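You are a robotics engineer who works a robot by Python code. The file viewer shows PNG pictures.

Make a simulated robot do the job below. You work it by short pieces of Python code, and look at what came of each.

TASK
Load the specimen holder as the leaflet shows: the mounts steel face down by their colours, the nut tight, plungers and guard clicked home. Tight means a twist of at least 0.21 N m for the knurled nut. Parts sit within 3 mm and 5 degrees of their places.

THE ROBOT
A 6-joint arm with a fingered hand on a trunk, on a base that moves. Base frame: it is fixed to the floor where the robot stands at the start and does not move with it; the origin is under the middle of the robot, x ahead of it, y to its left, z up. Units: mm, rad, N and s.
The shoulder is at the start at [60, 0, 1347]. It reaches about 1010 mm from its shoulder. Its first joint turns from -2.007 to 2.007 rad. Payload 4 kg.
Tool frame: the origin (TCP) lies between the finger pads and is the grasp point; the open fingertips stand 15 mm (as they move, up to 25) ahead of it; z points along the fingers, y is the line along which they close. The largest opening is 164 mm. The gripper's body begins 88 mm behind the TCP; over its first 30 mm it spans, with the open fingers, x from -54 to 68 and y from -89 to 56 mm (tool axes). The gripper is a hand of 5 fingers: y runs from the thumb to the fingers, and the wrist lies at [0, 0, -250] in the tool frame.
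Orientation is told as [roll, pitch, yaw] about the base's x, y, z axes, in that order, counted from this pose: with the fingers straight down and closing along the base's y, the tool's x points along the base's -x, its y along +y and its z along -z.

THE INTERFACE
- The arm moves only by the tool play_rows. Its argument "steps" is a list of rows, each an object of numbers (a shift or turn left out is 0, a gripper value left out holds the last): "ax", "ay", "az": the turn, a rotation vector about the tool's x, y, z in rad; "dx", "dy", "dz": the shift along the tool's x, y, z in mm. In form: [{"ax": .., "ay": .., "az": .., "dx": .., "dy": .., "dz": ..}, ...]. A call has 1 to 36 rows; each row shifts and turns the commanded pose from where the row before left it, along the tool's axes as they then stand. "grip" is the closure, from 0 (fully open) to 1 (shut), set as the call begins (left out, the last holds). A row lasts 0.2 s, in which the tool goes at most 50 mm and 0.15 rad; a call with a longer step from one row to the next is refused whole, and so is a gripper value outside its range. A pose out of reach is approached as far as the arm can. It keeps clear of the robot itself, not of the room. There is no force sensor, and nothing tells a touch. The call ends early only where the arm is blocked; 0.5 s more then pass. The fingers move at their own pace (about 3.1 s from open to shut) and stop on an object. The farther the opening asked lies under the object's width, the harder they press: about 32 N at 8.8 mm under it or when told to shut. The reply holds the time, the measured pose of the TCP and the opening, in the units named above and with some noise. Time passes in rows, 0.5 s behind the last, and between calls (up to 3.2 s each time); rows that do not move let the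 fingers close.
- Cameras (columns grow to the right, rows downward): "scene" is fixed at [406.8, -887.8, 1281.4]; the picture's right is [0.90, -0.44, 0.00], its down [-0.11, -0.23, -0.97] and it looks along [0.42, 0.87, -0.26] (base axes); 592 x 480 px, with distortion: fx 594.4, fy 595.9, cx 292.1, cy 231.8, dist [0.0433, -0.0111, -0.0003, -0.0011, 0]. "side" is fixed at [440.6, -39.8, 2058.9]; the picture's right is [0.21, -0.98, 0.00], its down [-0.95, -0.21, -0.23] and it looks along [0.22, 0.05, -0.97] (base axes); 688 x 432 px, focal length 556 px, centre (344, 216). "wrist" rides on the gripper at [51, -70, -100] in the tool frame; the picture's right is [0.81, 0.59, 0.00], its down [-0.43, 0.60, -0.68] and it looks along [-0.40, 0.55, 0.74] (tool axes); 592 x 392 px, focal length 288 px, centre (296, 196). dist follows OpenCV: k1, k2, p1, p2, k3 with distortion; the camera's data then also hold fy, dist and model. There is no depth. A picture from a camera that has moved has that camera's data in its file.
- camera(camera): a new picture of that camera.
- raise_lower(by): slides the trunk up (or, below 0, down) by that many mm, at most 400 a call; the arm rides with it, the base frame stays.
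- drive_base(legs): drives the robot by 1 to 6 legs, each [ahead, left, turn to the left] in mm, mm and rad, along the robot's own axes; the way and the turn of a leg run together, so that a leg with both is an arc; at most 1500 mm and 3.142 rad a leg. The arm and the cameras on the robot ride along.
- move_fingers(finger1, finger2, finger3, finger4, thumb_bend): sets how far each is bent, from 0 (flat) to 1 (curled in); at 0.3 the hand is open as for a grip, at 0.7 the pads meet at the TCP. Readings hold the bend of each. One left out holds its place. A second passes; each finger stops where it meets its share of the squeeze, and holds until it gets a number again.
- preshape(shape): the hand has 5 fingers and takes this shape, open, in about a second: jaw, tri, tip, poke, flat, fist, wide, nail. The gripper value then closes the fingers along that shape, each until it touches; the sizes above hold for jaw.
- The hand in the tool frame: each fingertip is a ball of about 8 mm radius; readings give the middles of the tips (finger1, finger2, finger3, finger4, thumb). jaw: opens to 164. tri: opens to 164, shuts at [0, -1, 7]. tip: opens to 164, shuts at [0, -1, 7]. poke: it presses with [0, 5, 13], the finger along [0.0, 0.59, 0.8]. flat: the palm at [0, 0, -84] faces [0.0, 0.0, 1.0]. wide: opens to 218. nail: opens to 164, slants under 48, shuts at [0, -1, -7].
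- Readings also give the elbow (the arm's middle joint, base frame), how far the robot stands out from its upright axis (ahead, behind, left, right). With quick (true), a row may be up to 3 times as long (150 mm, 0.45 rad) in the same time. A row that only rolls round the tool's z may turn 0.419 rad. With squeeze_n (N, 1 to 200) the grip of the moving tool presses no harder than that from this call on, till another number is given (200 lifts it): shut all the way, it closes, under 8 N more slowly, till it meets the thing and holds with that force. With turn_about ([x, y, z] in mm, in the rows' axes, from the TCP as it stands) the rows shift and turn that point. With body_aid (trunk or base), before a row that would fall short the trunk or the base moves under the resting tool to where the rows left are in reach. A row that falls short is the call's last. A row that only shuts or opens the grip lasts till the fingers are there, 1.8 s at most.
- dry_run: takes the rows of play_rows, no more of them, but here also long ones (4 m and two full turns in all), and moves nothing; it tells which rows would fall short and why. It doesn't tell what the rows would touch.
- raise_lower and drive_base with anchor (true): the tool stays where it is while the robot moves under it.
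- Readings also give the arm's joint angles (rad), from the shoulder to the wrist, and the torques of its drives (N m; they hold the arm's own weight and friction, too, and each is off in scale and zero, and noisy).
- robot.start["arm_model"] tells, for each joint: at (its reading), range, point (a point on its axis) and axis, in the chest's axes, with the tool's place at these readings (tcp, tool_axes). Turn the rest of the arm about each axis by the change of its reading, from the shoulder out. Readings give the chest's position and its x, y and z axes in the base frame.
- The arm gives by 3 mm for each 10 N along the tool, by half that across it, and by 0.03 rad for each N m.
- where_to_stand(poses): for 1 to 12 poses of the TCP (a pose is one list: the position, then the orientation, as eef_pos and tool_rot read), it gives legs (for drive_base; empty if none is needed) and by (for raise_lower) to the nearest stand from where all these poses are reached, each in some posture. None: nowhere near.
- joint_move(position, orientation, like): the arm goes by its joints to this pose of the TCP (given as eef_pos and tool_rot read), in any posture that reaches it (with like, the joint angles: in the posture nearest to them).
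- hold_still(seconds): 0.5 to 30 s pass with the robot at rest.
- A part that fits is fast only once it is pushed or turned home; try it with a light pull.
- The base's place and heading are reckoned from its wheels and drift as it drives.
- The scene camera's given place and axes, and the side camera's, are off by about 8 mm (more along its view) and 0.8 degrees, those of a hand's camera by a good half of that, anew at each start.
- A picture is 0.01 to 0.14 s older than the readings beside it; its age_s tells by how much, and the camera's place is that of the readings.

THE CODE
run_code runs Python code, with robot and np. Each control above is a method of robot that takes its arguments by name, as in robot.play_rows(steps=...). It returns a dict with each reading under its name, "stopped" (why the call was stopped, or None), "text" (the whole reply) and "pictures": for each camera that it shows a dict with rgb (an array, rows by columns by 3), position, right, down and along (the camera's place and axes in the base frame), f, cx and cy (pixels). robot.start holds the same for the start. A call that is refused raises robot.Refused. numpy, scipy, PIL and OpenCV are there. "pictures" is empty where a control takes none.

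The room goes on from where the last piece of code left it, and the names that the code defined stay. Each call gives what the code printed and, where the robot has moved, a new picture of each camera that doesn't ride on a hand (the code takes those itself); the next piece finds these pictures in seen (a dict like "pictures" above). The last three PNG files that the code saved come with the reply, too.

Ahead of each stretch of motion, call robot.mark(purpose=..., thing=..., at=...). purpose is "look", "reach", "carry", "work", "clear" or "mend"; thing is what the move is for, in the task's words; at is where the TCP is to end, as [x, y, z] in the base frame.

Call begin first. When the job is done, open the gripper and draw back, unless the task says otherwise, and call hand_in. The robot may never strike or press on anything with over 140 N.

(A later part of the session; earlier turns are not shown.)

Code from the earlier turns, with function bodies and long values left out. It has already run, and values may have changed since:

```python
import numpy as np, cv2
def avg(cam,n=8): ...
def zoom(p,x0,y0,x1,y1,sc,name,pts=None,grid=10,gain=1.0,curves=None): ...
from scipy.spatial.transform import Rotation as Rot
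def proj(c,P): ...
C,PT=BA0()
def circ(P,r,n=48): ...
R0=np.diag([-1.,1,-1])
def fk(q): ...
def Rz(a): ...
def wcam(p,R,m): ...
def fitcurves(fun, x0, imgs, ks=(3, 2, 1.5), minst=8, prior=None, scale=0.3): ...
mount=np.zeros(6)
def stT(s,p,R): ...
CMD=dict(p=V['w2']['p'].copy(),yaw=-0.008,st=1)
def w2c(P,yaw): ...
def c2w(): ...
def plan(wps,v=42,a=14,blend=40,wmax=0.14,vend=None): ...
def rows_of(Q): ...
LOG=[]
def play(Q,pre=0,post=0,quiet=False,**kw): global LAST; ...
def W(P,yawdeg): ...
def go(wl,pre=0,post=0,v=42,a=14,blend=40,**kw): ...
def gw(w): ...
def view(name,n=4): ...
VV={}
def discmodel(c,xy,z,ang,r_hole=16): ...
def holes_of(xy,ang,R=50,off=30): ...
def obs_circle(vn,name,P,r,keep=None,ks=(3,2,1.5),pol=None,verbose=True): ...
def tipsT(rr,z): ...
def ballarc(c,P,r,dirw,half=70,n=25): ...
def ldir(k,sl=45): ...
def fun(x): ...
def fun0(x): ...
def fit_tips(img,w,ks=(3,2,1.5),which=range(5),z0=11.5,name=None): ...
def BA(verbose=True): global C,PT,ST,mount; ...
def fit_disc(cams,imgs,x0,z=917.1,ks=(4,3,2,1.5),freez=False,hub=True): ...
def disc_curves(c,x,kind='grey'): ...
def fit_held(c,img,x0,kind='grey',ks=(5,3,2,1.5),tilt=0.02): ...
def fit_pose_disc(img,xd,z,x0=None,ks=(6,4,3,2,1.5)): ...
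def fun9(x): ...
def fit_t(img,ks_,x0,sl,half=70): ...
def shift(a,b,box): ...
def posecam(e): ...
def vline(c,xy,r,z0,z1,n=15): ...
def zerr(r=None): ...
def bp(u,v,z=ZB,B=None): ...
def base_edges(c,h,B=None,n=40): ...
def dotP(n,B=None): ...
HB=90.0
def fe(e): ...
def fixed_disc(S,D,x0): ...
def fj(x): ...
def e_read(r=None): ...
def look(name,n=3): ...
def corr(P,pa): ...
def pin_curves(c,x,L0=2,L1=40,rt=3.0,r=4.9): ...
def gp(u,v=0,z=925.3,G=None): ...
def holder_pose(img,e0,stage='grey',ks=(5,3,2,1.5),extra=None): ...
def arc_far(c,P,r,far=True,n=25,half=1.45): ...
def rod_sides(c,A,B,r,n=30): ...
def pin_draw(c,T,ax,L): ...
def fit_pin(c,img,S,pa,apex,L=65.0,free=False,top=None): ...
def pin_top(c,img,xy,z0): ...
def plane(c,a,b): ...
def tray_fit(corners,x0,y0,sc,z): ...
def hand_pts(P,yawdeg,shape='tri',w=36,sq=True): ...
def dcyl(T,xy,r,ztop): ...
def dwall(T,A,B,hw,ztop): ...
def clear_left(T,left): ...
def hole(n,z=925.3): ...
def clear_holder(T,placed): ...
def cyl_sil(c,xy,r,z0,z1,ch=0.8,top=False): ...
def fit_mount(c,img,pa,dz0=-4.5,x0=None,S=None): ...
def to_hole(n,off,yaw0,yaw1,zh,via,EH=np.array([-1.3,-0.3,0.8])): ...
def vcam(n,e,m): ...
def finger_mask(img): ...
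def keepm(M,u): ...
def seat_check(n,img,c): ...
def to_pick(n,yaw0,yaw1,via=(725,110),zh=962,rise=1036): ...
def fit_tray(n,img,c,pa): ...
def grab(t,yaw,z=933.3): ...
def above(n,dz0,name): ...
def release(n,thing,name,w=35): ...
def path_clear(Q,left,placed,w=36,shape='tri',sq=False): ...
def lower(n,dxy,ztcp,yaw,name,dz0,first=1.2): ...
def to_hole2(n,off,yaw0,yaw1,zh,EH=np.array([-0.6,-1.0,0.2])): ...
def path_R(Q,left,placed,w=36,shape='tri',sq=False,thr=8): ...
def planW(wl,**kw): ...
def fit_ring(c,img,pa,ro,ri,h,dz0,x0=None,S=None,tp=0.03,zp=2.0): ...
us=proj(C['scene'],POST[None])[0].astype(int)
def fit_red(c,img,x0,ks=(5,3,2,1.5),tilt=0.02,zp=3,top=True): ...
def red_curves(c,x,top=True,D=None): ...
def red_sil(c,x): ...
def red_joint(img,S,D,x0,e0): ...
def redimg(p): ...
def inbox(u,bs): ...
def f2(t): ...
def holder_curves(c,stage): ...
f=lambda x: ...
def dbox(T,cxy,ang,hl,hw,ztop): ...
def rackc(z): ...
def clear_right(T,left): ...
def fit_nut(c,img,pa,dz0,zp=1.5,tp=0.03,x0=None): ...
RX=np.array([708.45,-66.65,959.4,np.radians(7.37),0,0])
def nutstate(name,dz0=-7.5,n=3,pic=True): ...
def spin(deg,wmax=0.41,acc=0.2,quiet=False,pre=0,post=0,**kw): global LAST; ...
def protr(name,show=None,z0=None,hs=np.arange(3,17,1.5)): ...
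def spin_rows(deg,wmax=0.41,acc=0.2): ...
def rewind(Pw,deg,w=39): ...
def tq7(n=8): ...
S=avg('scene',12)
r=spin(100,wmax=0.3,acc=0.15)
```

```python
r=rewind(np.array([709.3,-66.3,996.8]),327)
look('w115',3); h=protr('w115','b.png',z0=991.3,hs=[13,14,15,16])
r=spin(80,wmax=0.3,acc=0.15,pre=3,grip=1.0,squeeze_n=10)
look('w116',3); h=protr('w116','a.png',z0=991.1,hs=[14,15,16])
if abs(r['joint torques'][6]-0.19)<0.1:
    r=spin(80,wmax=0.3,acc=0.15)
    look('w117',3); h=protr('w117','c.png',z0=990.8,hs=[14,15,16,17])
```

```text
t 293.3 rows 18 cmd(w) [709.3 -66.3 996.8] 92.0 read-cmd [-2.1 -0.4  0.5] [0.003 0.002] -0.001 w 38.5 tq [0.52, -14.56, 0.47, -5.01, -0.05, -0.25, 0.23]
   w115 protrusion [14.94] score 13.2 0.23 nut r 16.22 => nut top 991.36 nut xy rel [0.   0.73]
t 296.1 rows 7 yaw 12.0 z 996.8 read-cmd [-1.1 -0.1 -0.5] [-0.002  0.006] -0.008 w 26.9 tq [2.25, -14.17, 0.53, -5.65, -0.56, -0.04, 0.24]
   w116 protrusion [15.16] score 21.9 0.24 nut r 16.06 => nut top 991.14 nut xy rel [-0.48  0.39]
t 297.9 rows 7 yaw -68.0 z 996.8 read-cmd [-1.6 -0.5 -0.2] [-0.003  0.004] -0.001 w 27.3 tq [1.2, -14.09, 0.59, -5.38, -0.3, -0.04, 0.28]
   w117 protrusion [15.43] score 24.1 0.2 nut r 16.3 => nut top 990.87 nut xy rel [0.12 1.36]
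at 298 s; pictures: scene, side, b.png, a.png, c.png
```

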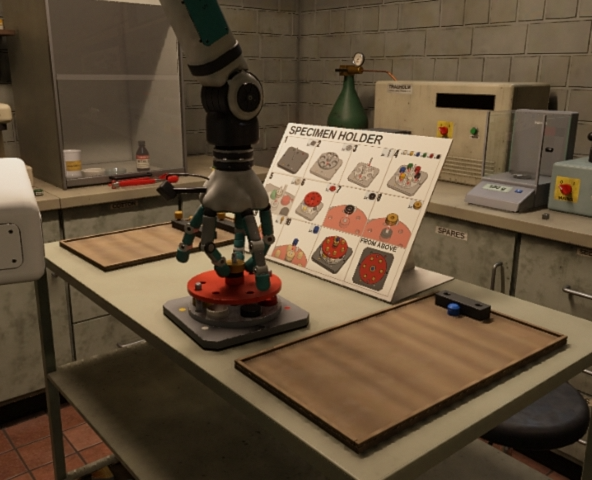

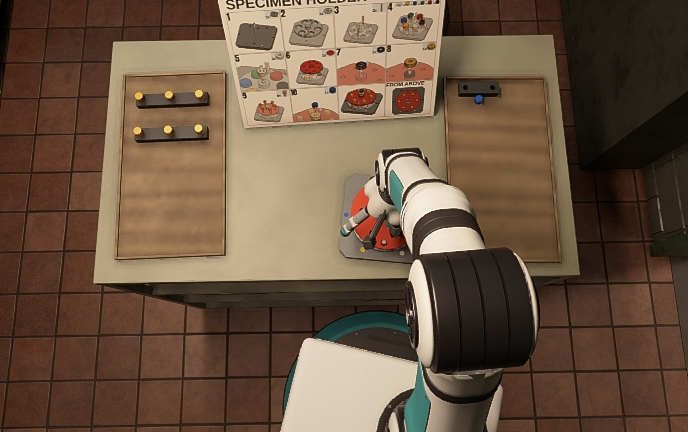

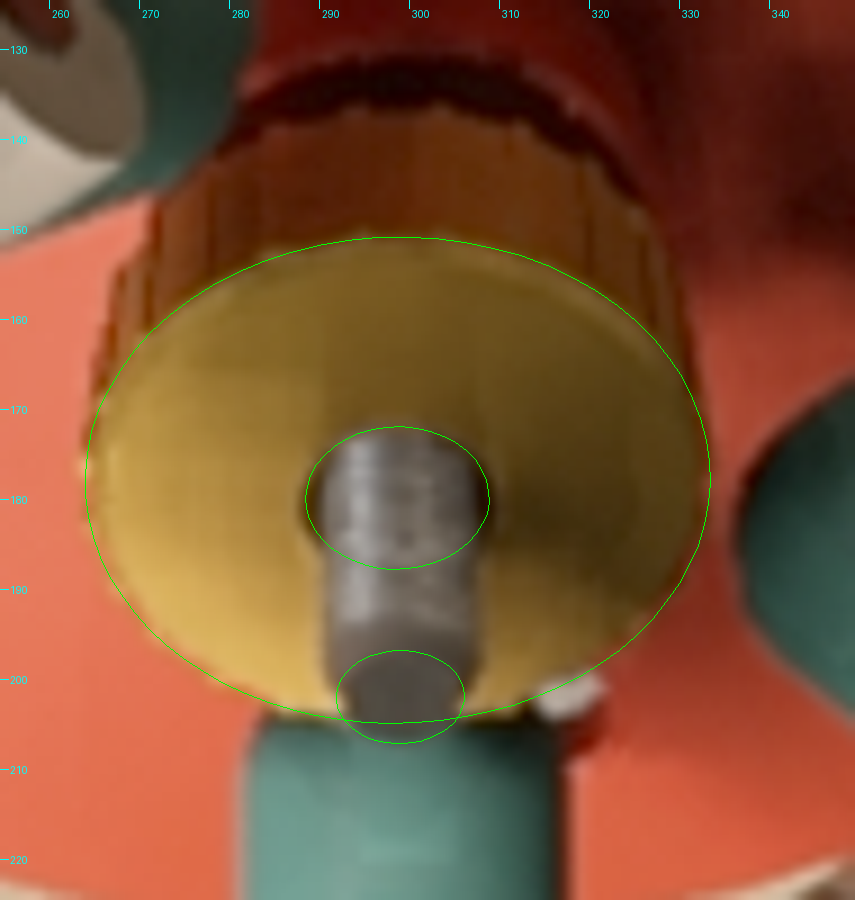

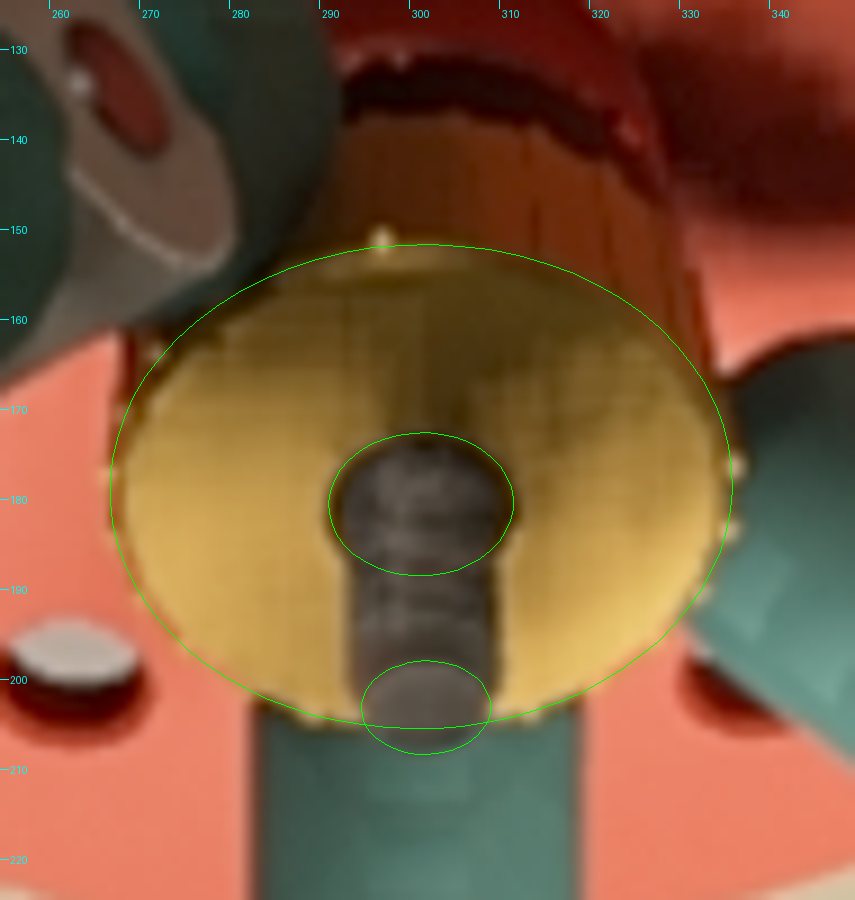

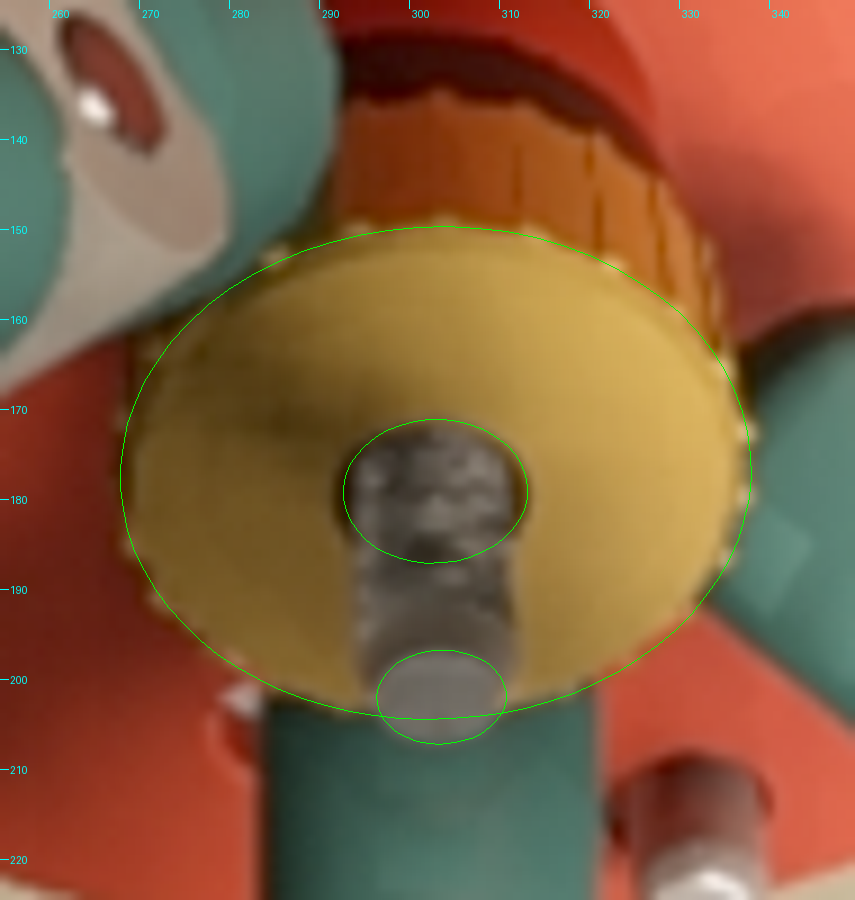

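```python
def ribphase(name,zt=990.9):
    V=VV[name]; img=V['img']; pc,yc=V['w']; e=V['e']
    c=wcam(pc+e[:3],Rot.from_rotvec(e[3:6]).as_matrix()@Rz(yc)@R0,mount); pa=pc+e[:3]
    f=lambda y:[(0,proj(c,circ([y[0],y[1],zt],y[2],72)),None,None),(0,proj(c,circ([y[0],y[1],zt],4.78,40))[:],None,None)]
    y,inf=fitcurves(f,[pa[0],pa[1],16.1],[img],ks=(5,3,2,1.5),minst=5,prior=lambda y:np.r_[(y[2]-16.1)/1])
    cd=np.arctan2(c['t'][1]-y[1],c['t'][0]-y[0]); a=cd+np.radians(np.arange(-75,75,0.5))
    from scipy.ndimage import map_coordinates,gaussian_filter1d
    G=img['rgb'].astype(float).mean(2); ph=[]
    for rr,zz in ((16.4,zt-0.8),(16.3,zt-6)):
        u=proj(c,np.c_[y[0]+rr*np.cos(a),y[1]+rr*np.sin(a),np.full(len(a),zz)]); v=np.log(map_coordinates(G,[u[:,1],u[:,0]],order=1)+5); v-=gaussian_filter1d(v,20)
        Z=(v*np.exp(1j*24*a)).mean(); ph.append((round(np.degrees(np.angle(Z))/24%15,1),round(abs(Z),3)))
    print('  ',name,'rib phase (world, deg mod 15)',ph,'hand yaw',round(np.degrees(yc),1),'mod',round(np.degrees(yc)%15,1))
for n in ('w108','w109','w110','w111','w112','w113','w114','w115','w116','w117'): ribphase(n,992)
r=spin(10,wmax=0.1,acc=0.1,pre=3,grip=1.0,squeeze_n=20)
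look('w118',3); ribphase('w118'); print(r['fingertips'])
r=spin(10,wmax=0.1,acc=0.1)
look('w119',3); ribphase('w119'); print(r['fingertips'])
h=protr('w118','a.png',z0=990.8,hs=[14,15,16,17]); h=protr('w119','b.png',z0=990.8,hs=[14,15,16,17])
```

```text
w108 rib phase (world, deg mod 15) [(np.float64(10.6), np.float64(0.054)), (np.float64(3.8), np.float64(0.026))] hand yaw 92.0 mod 2.0
   w109 rib phase (world, deg mod 15) [(np.float64(12.5), np.float64(0.06)), (np.float64(2.7), np.float64(0.015))] hand yaw -73.0 mod 2.0
   w110 rib phase (world, deg mod 15) [(np.float64(14.3), np.float64(0.031)), (np.float64(4.9), np.float64(0.015))] hand yaw -233.0 mod 7.0
   w111 rib phase (world, deg mod 15) [(np.float64(0.9), np.float64(0.044)), (np.float64(7.2), np.float64(0.019))] hand yaw 92.0 mod 2.0
   w112 rib phase (world, deg mod 15) [(np.float64(11.2), np.float64(0.261)), (np.float64(3.5), np.float64(0.017))] hand yaw -18.0 mod 12.0
   w113 rib phase (world, deg mod 15) [(np.float64(6.0), np.float64(0.042)), (np.float64(3.0), np.float64(0.018))] hand yaw -128.0 mod 7.0
   w114 rib phase (world, deg mod 15) [(np.float64(3.7), np.float64(0.035)), (np.float64(14.8), np.float64(0.006))] hand yaw -235.0 mod 5.0
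   w115 rib phase (world, deg mod 15) [(np.float64(4.0), np.float64(0.014)), (np.float64(10.3), np.float64(0.006))] hand yaw 92.0 mod 2.0
   w116 rib phase (world, deg mod 15) [(np.float64(0.5), np.float64(0.034)), (np.float64(3.2), np.float64(0.01))] hand yaw 12.0 mod 12.0
   w117 rib phase (world, deg mod 15) [(np.float64(14.6), np.float64(0.1)), (np.float64(11.7), np.float64(0.018))] hand yaw -68.0 mod 7.0
t 299.4 rows 3 yaw -78.0 z 996.8 read-cmd [-1.8 -0.4 -0.4] [-0.006  0.001] 0.004 w 27.0 tq [0.6, -14.54, 0.54, -6.53, -0.16, -0.53, 0.29]
   w118 rib phase (world, deg mod 15) [(np.float64(3.6), np.float64(0.051)), (np.float64(13.0), np.float64(0.044))] hand yaw -78.0 mod 12.0
[[89.2, -29.0, 4.9], [13.1, 17.5, 5.2], [-10.3, 16.4, 6.6], [-88.7, -29.4, 4.8], [-0.7, -20.6, 6.7]]
t 300.4 rows 3 yaw -88.0 z 996.8 read-cmd [-1.  -0.9 -1.2] [-0.004  0.   ] -0.001 w 27.0 tq [-0.45, -14.2, 0.58, -5.73, 0.31, -0.25, 0.38]
   w119 rib phase (world, deg mod 15) [(np.float64(8.7), np.float64(0.058)), (np.float64(2.7), np.float64(0.039))] hand yaw -88.0 mod 2.0
[[89.2, -29.0, 4.9], [13.1, 17.5, 5.2], [-12.1, 17.3, 6.5], [-88.7, -29.0, 4.4], [-0.7, -20.6, 6.7]]
   w118 protrusion [15.61] score 21.5 0.07 nut r 16.27 => nut top 990.69 nut xy rel [0.19 0.99]
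   w119 protrusion [15.5] score 19.9 0.12 nut r 16.19 => nut top 990.8 nut xy rel [0.03 0.83]
at 300 s; pictures: scene, side, a.png, b.png
```

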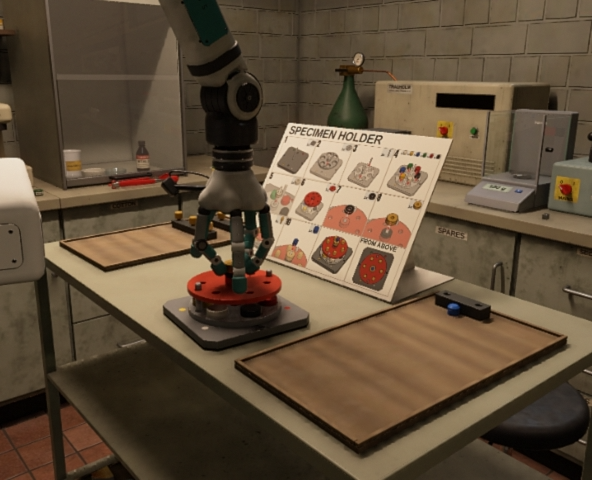

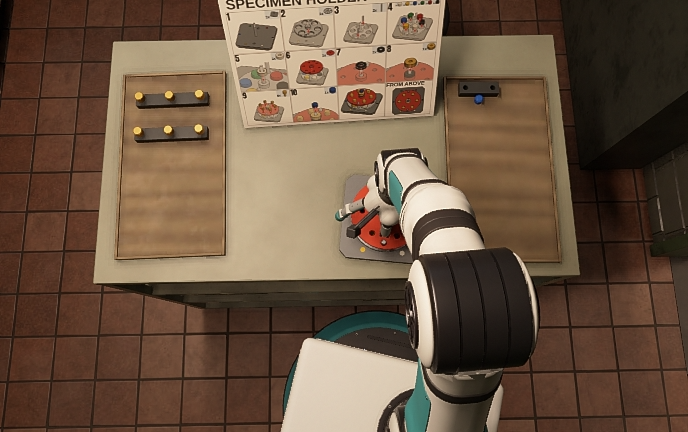

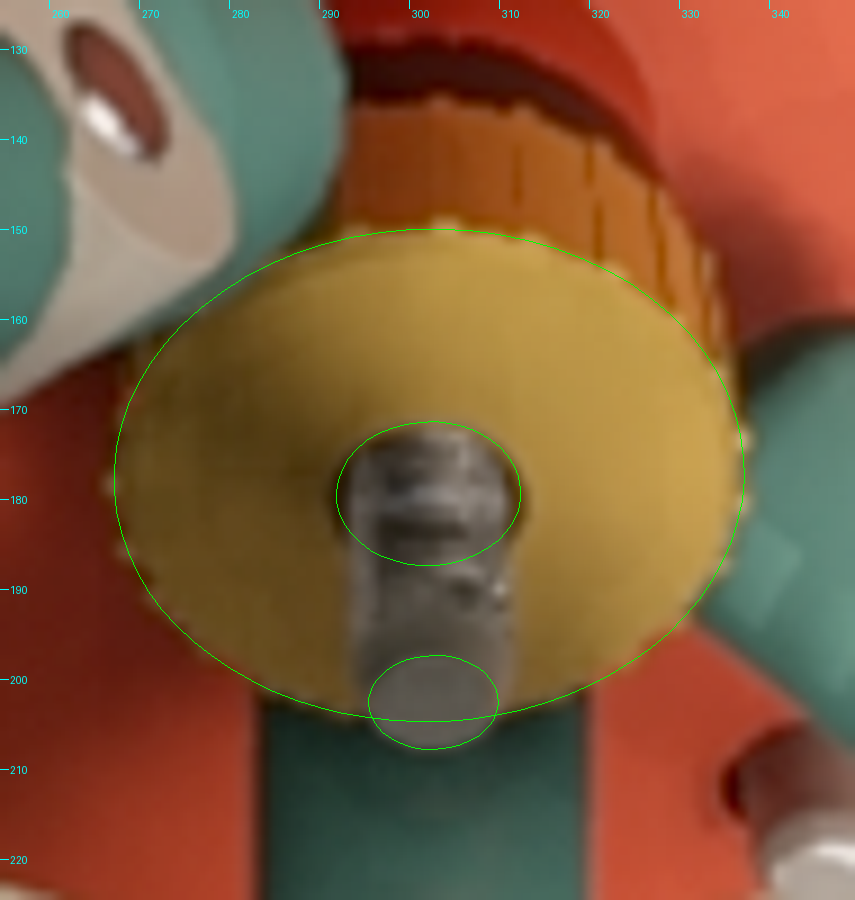

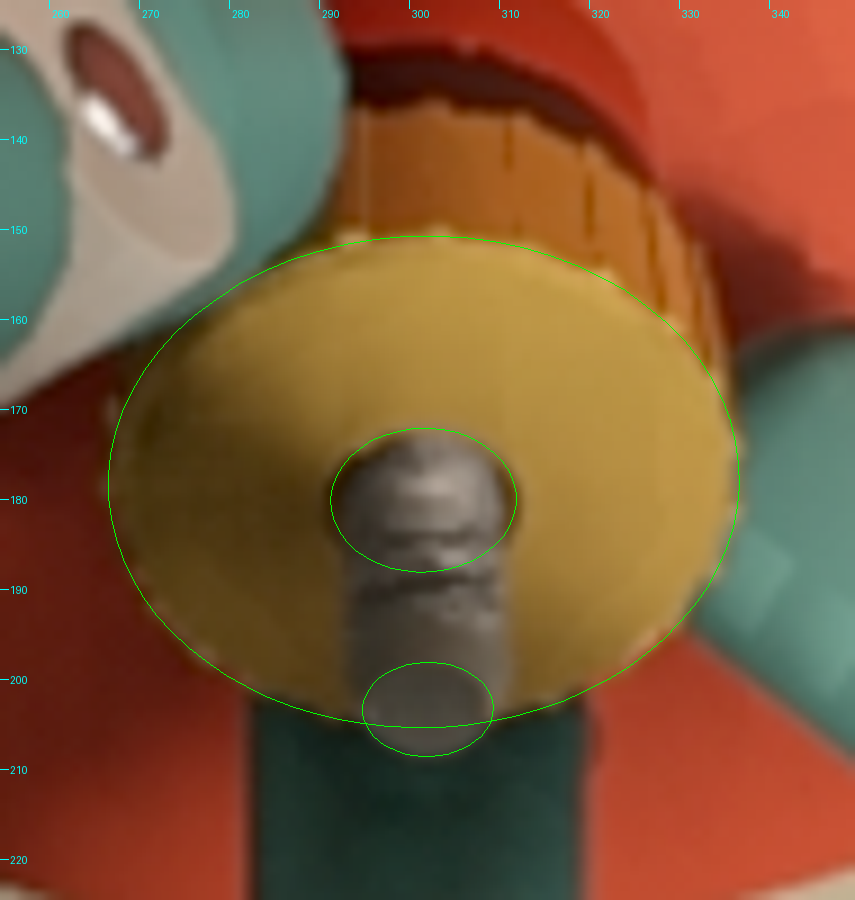

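```python
for i in range(4):
    r=spin(10,wmax=0.1,acc=0.1)
    look('w12%d'%i,3); ribphase('w12%d'%i); print('   ',r['fingertips'][1:3],r['fingertips'][4])
    if r['joint torques'][6]>0.56: break
h=protr('w12%d'%i,'a.png',z0=990.7,hs=[14,15,16,17])
S=avg('scene',12); D=avg('side',8)
zoom(S,us[0]-75,us[1]-20,us[0]+80,us[1]+100,6,'c.png',gain=1.4,curves=base_edges(C['scene'],HB))
```

```text
t 301.5 rows 3 yaw -98.0 z 996.8 read-cmd [-1.2 -1.2 -0.8] [-0.004 -0.003] 0.002 w 26.9 tq [0.69, -15.55, 0.43, -4.67, 0.06, 0.27, 0.37]
   w120 rib phase (world, deg mod 15) [(np.float64(14.8), np.float64(0.056)), (np.float64(7.8), np.float64(0.031))] hand yaw -98.0 mod 7.0
    [[13.1, 17.5, 5.2], [-9.8, 17.2, 6.0]] [-0.7, -20.6, 6.7]
t 302.6 rows 3 yaw -108.0 z 996.8 read-cmd [-0.9 -0.4 -0.9] [-0.006 -0.005] 0.003 w 27.2 tq [1.19, -16.56, 0.66, -6.68, -0.05, -0.49, 0.39]
   w121 rib phase (world, deg mod 15) [(np.float64(7.3), np.float64(0.041)), (np.float64(11.9), np.float64(0.016))] hand yaw -108.0 mod 12.0
    [[13.0, 15.4, 5.9], [-9.8, 17.2, 6.0]] [-0.7, -20.6, 6.7]
t 303.7 rows 3 yaw -118.0 z 996.8 read-cmd [-1.1  0.1 -0.9] [-0.002 -0.003] -0.001 w 27.0 tq [1.73, -15.92, 0.49, -5.99, -0.35, -0.23, 0.47]
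   w122 rib phase (world, deg mod 15) [(np.float64(0.6), np.float64(0.027)), (np.float64(0.4), np.float64(0.041))] hand yaw -118.0 mod 2.0
    [[13.0, 15.4, 5.9], [-10.9, 17.3, 6.4]] [-0.7, -20.6, 6.7]
t 304.8 rows 3 yaw -128.0 z 996.8 read-cmd [-0.7  0.1 -0.8] [ 0.    -0.006] 0.006 w 27.0 tq [1.92, -16.35, 0.52, -6.29, -0.15, -0.29, 0.48]
   w123 rib phase (world, deg mod 15) [(np.float64(6.0), np.float64(0.027)), (np.float64(4.7), np.float64(0.046))] hand yaw -128.0 mod 7.0
    [[12.0, 16.0, 6.5], [-12.4, 17.3, 6.4]] [-0.7, -20.6, 6.7]
   w123 protrusion [15.57] score 15.4 0.1 nut r 16.11 => nut top 990.73 nut xy rel [-0.87 -0.43]
at 305 s; pictures: scene, side, a.png, c.png
```

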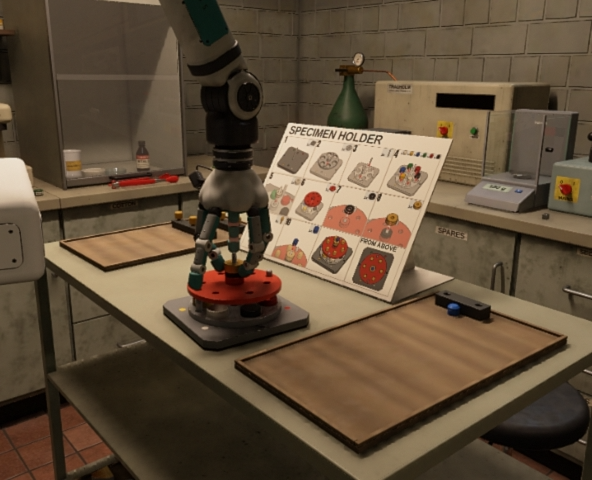

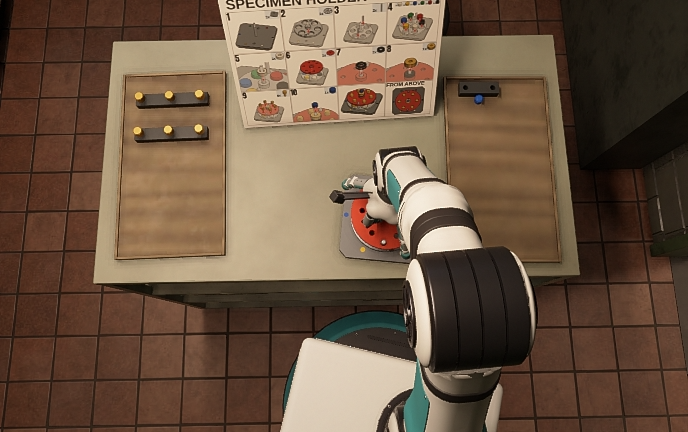

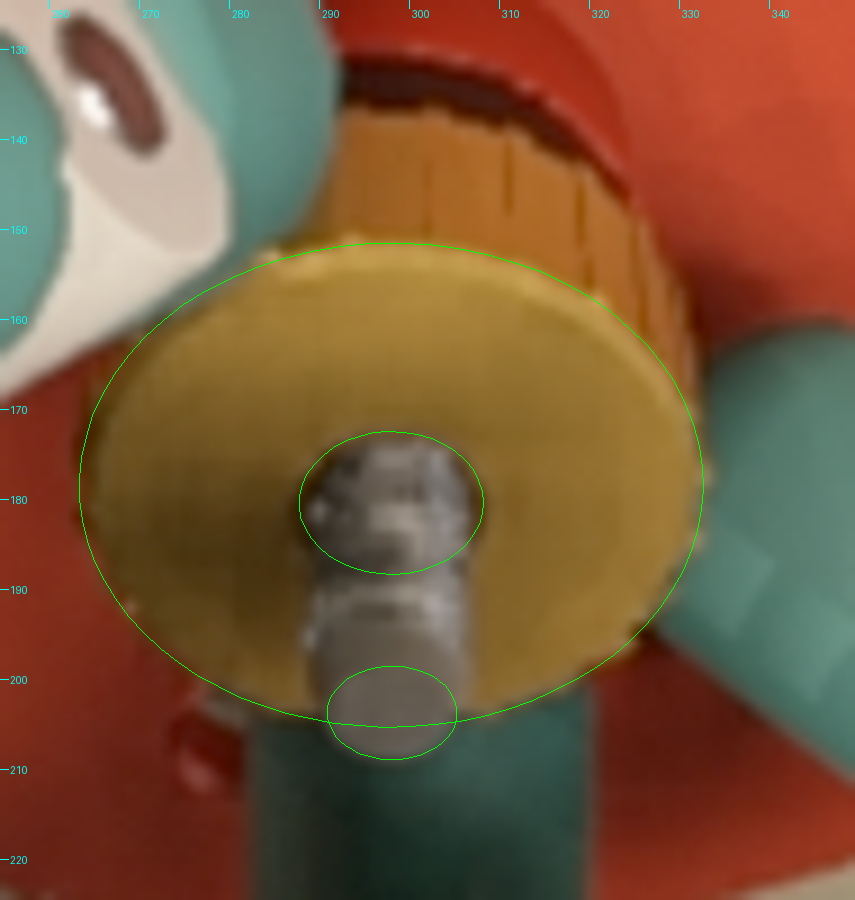

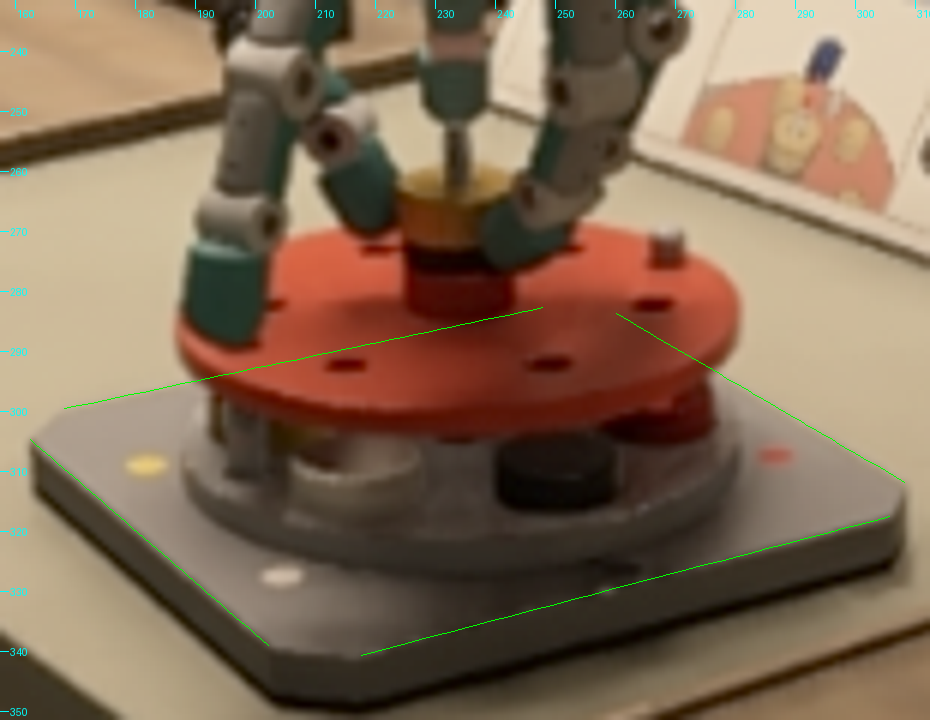

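```python
r=spin(20,wmax=0.1,acc=0.1)
look('w124',3); ribphase('w124'); print('   ',r['fingertips'][1:3],r['fingertips'][4])
h=protr('w124','a.png',z0=990.7,hs=[14,15,16,17])
base=[l[2]['joint torques'][6] for l in LOG if 100<l[2]['time_s']<290]; print('idle j7',np.mean(base).round(3),np.std(base).round(3))
```

```text
t 306.2 rows 4 yaw -148.0 z 996.8 read-cmd [-0.9  1.3  1.1] [-0.001 -0.001] -0.009 w 26.8 tq [0.03, -14.36, 0.52, -4.33, 0.23, 0.16, 0.26]
   w124 rib phase (world, deg mod 15) [(np.float64(9.5), np.float64(0.016)), (np.float64(8.6), np.float64(0.011))] hand yaw -148.0 mod 2.0
    [[8.6, 15.1, 4.9], [-9.1, 16.1, 4.0]] [0.6, -18.0, 4.5]
   w124 protrusion [15.79] score 23.4 0.21 nut r 16.09 => nut top 990.51 nut xy rel [-0.71 -0.34]
idle j7 0.193 0.033
at 306 s; pictures: scene, side, a.png
```

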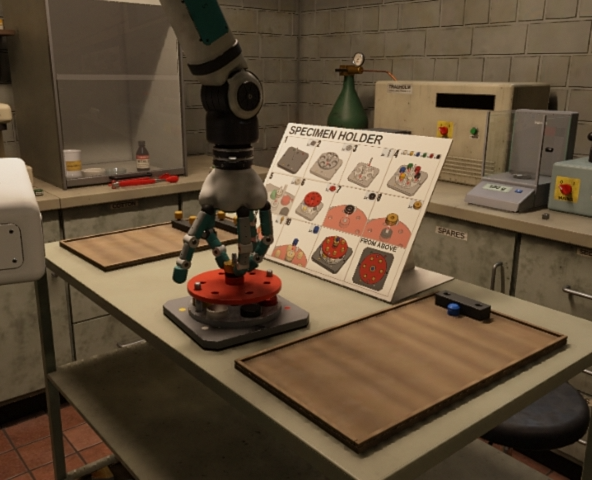

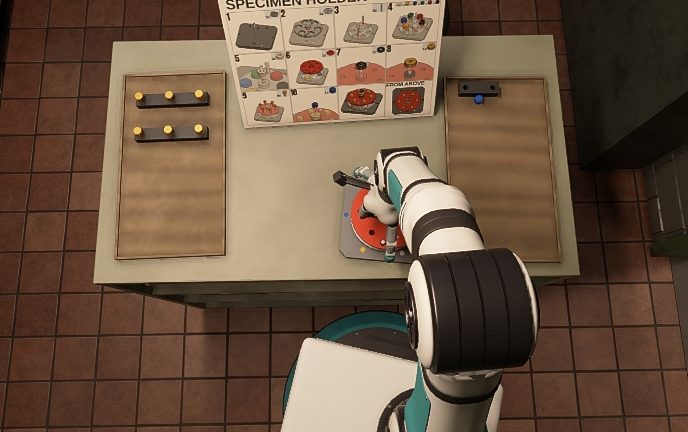

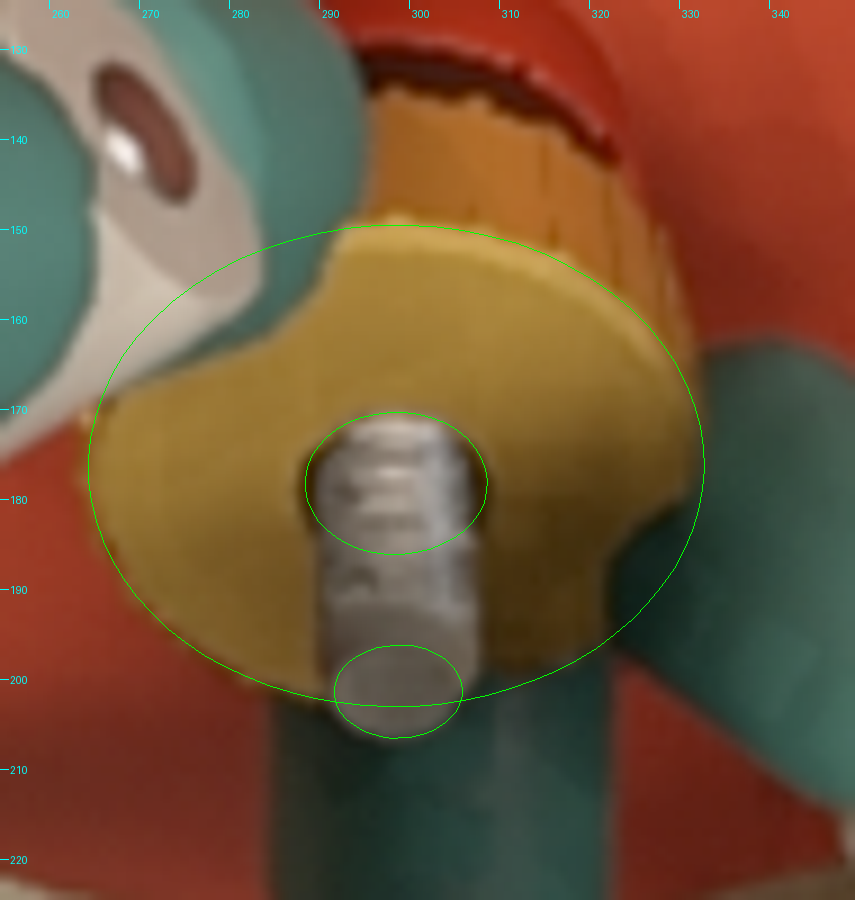

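```python
robot.mark(purpose='mend',thing='knurled nut',at=[float(v) for v in CMD['p']])
cur=np.r_[CMD['p'],CMD['yaw']]
r=play([cur,W([709.3,-66.5,996.6],-148)],grip=gw(37))
look('w125',3); ribphase('w125')
robot.mark(purpose='work',thing='knurled nut',at=[float(v) for v in CMD['p']])
r=spin(9,wmax=0.06,acc=0.06,pre=5,grip=1.0,squeeze_n=30)
look('w126',3); ribphase('w126'); print('   ',r['fingertips'][1:3],r['fingertips'][4])
h=protr('w125','b.png',z0=990.7,hs=[14,15,16,17]); h=protr('w126','a.png',z0=990.7,hs=[14,15,16,17])
```

```text
t 307.9 rows 2 cmd(w) [709.3 -66.5 996.6] -148.0 read-cmd [-1.9  0.2  0. ] [-0.003 -0.002] -0.009 w 36.5 tq [0.09, -14.58, 0.44, -4.83, -0.08, -0.11, 0.21]
   w125 rib phase (world, deg mod 15) [(np.float64(11.4), np.float64(0.045)), (np.float64(2.6), np.float64(0.008))] hand yaw -148.0 mod 2.0
t 310.7 rows 4 yaw -157.0 z 996.6 read-cmd [-2.2 -1.   1.3] [-0.005 -0.003] -0.004 w 27.6 tq [1.24, -14.55, 0.56, -7.22, -0.31, -1.57, 0.27]
   w126 rib phase (world, deg mod 15) [(np.float64(9.5), np.float64(0.019)), (np.float64(8.4), np.float64(0.012))] hand yaw -157.0 mod 8.0
    [[10.8, 13.7, 5.2], [-9.0, 13.1, 3.9]] [-0.7, -17.4, 3.8]
   w125 protrusion [15.6] score 18.8 0.12 nut r 16.26 => nut top 990.7 nut xy rel [-0.44  0.15]
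   w126 protrusion [15.88] score 18.9 0.17 nut r 16.04 => nut top 990.42 nut xy rel [1.65 0.93]
at 311 s; pictures: scene, side, b.png, a.png
```

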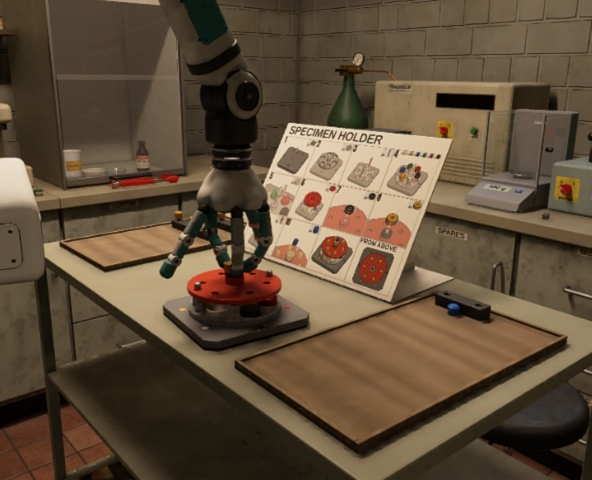

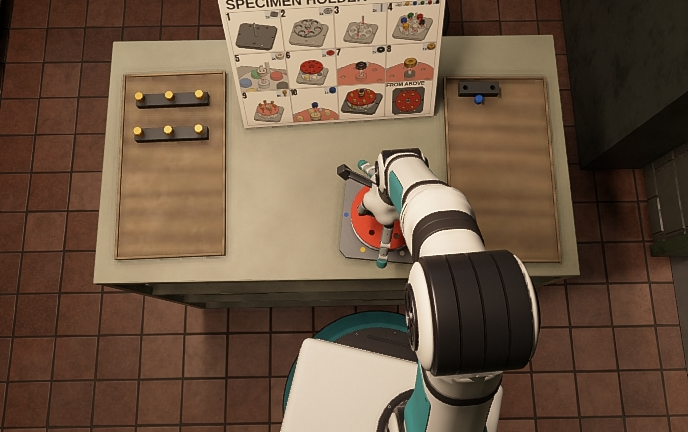

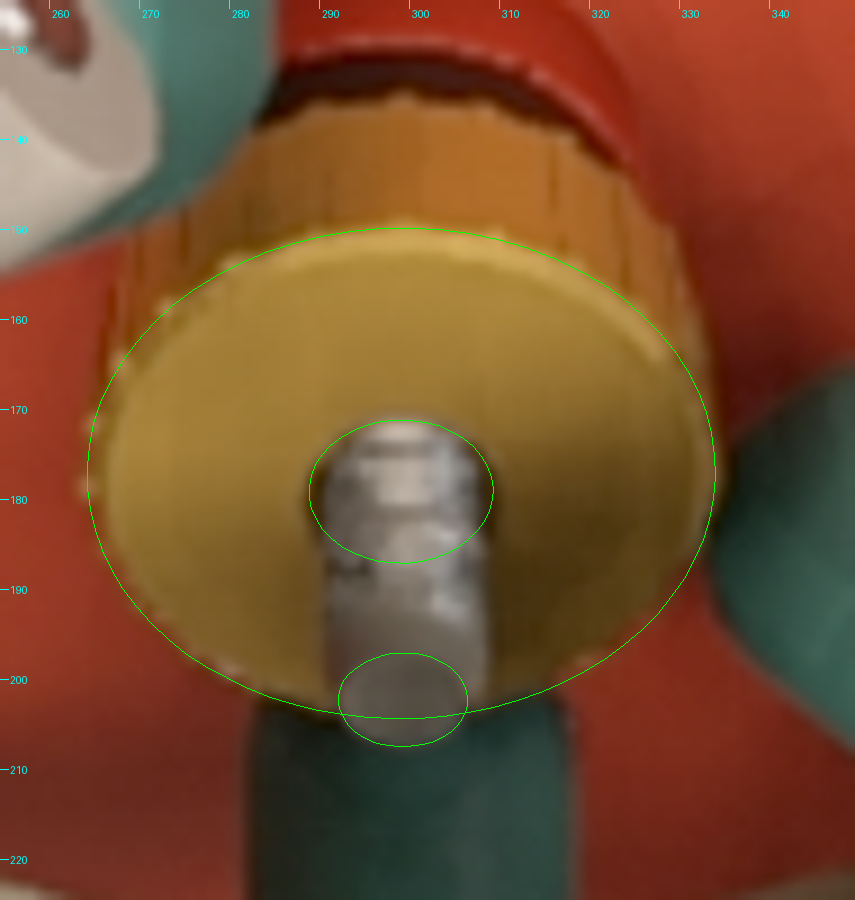

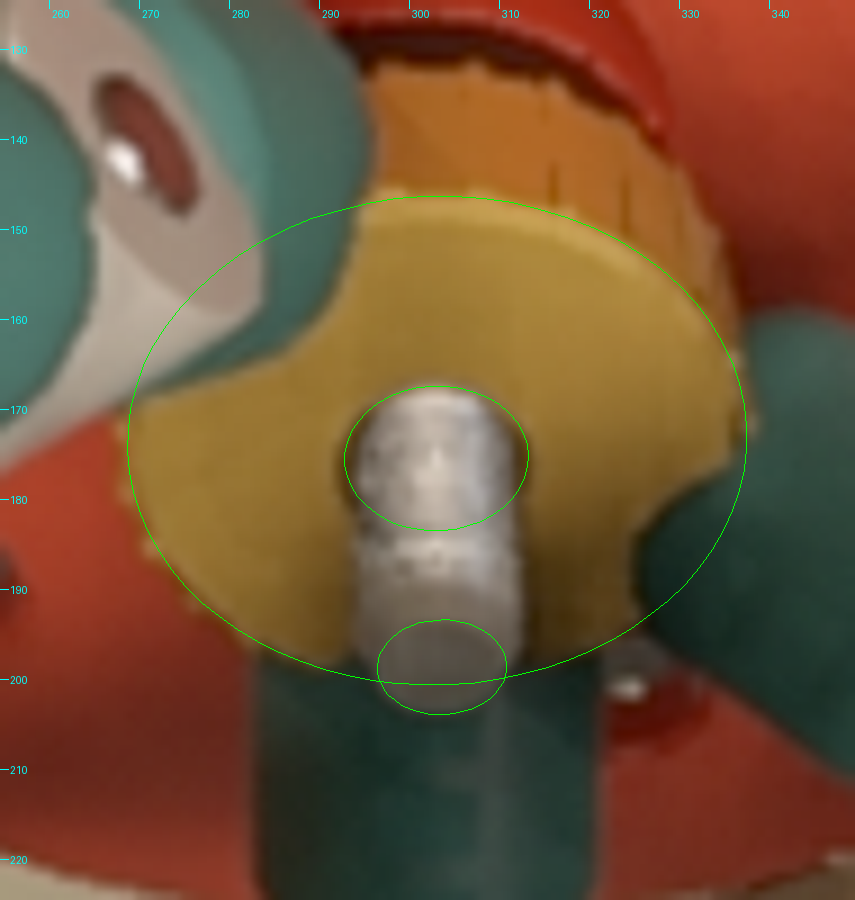

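```python
for i in range(2):
    r=spin(9,wmax=0.08,acc=0.08)
    nm='w12%d'%(7+i); look(nm,3); ribphase(nm); print('   ',r['fingertips'][1:3],r['fingertips'][4])
    h=protr(nm,'ab'[i]+'.png',z0=990.7,hs=[14,15,16,17])
    if r['joint torques'][6]>0.52: break
```

```text
t 311.7 rows 3 yaw -166.0 z 996.6 read-cmd [-3.  -1.8  1. ] [ 0.004 -0.008] -0.004 w 27.9 tq [0.49, -15.74, 0.51, -8.52, -0.16, -1.3, 0.3]
   w127 rib phase (world, deg mod 15) [(np.float64(2.7), np.float64(0.032)), (np.float64(2.7), np.float64(0.016))] hand yaw -166.0 mod 14.0
    [[10.9, 14.4, 5.7], [-7.8, 14.2, 3.4]] [-0.7, -17.4, 3.8]
   w127 protrusion [15.42] score 22.7 0.11 nut r 15.47 => nut top 990.88 nut xy rel [1.7  0.21]
t 313.4 rows 3 yaw -175.0 z 996.6 read-cmd [0.4 0.2 0.7] [-0.003 -0.002] -0.003 w 27.3 tq [1.85, -13.04, 0.53, -3.29, -0.47, 0.26, 0.12]
   w128 rib phase (world, deg mod 15) [(np.float64(10.3), np.float64(0.012)), (np.float64(9.2), np.float64(0.021))] hand yaw -175.0 mod 5.0
    [[9.9, 12.5, 3.5], [-10.0, 14.9, 5.0]] [-0.7, -17.4, 3.8]
   w128 protrusion [15.63] score 21.8 0.11 nut r 16.07 => nut top 990.67 nut xy rel [-1.97  0.02]
at 313 s; pictures: scene, side, a.png, b.png
```

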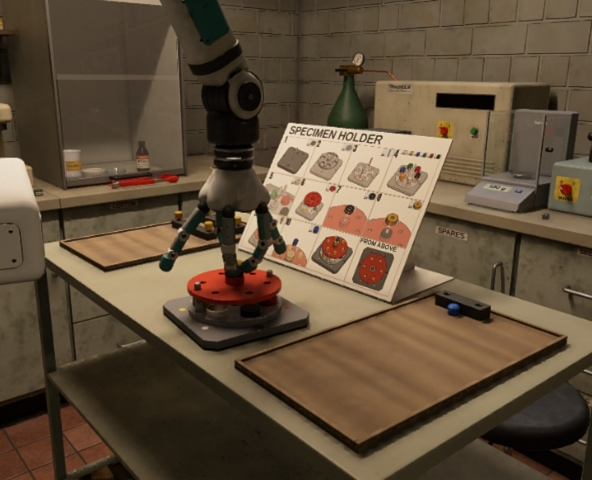

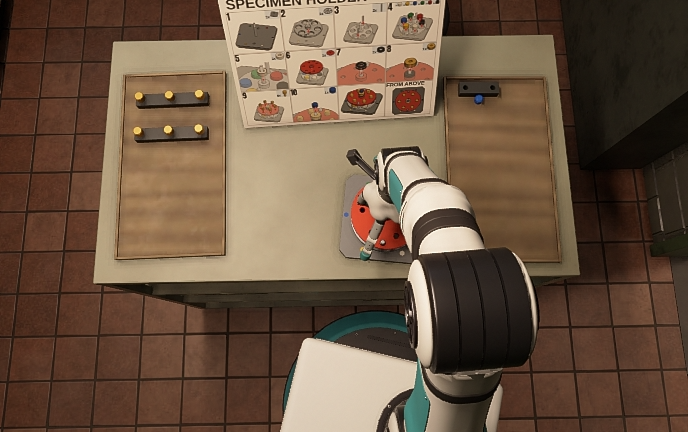

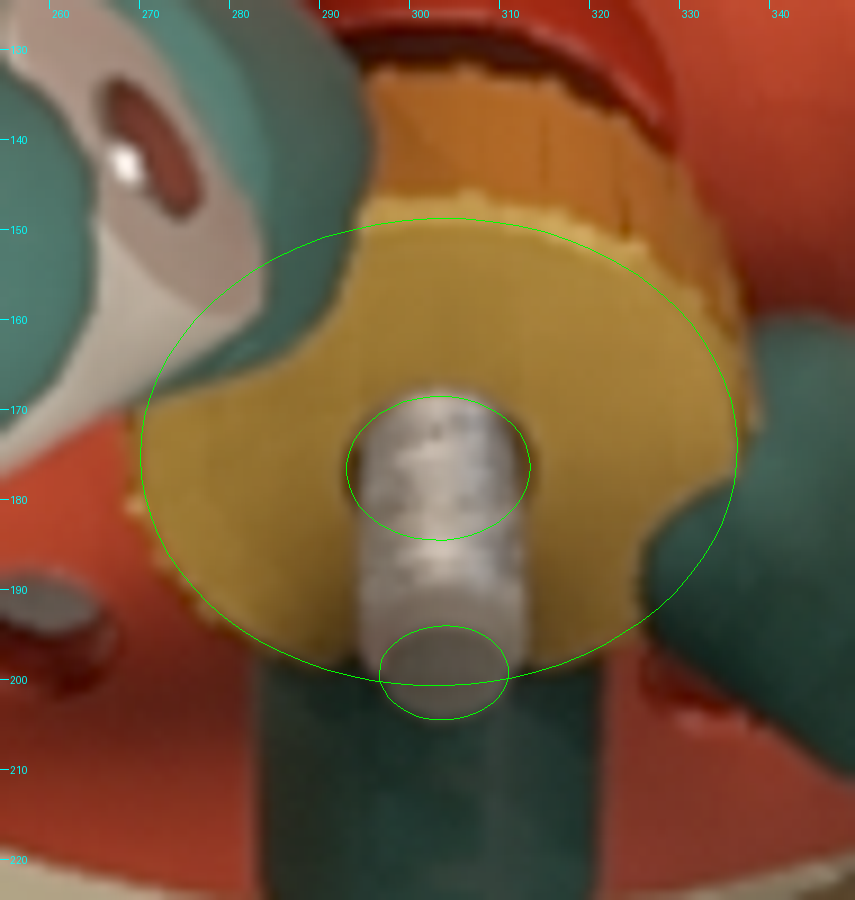

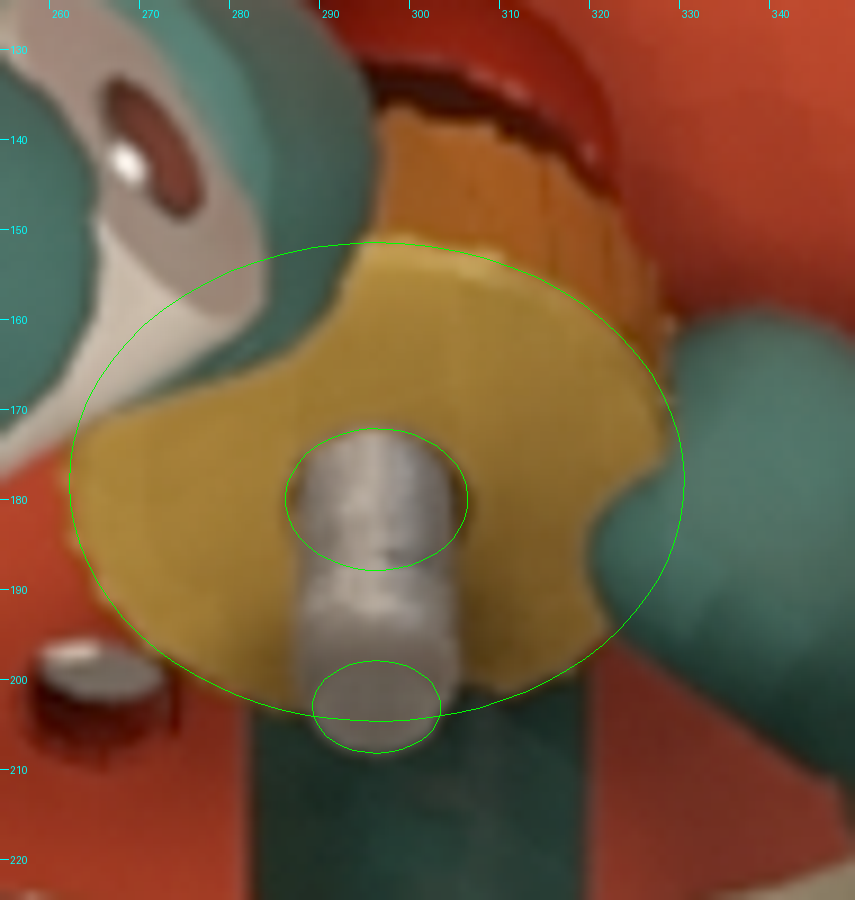

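```python
S=avg('scene',12); D=avg('side',8)
zoom(S,us[0]-75,us[1]-20,us[0]+80,us[1]+100,6,'c.png',gain=1.4,curves=base_edges(C['scene'],HB)+red_curves(C['scene'],RX)[2:])
robot.mark(purpose='mend',thing='knurled nut',at=[float(v) for v in CMD['p']])
cur=np.r_[CMD['p'],CMD['yaw']]
r=play([cur,W([709.3,-66.4,996.2],-175)],grip=gw(37))
look('w129',4); ribphase('w129'); h=protr('w129','b.png',z0=990.7,hs=[14,15,16,17])
robot.mark(purpose='work',thing='knurled nut',at=[float(v) for v in CMD['p']])
r=spin(12,wmax=0.06,acc=0.06,pre=5,grip=1.0,squeeze_n=10)
look('w130',4); ribphase('w130'); print('   ',r['fingertips'][1:3],r['fingertips'][4])
h=protr('w130','a.png',z0=990.7,hs=[14,15,16,17])
```

```text
t 315.1 rows 2 cmd(w) [709.3 -66.4 996.2] -175.0 read-cmd [-0.3 -0.6 -1.6] [-0.002 -0.004] -0.003 w 37.6 tq [0.28, -14.67, 0.56, -4.99, -0.06, -0.15, 0.21]
   w129 rib phase (world, deg mod 15) [(np.float64(9.0), np.float64(0.024)), (np.float64(11.5), np.float64(0.025))] hand yaw -175.0 mod 5.0
   w129 protrusion [15.59] score 27.1 0.11 nut r 16.05 => nut top 990.71 nut xy rel [-0.99  1.13]
t 318.0 rows 4 yaw -187.0 z 996.2 read-cmd [-2.8 -1.4  0.9] [ 0.005 -0.004] -0.008 w 28.6 tq [1.58, -11.98, 0.55, -5.6, -0.45, -1.42, 0.32]
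   w130 rib phase (world, deg mod 15) [(np.float64(13.3), np.float64(0.024)), (np.float64(8.8), np.float64(0.024))] hand yaw -187.0 mod 8.0
    [[11.8, 14.7, 5.2], [-10.9, 15.2, 5.4]] [0.3, -19.2, 5.1]
   w130 protrusion [15.9] score 30.2 0.19 nut r 16.15 => nut top 990.4 nut xy rel [0.07 0.13]
at 318 s; pictures: scene, side, c.png, b.png, a.png
```

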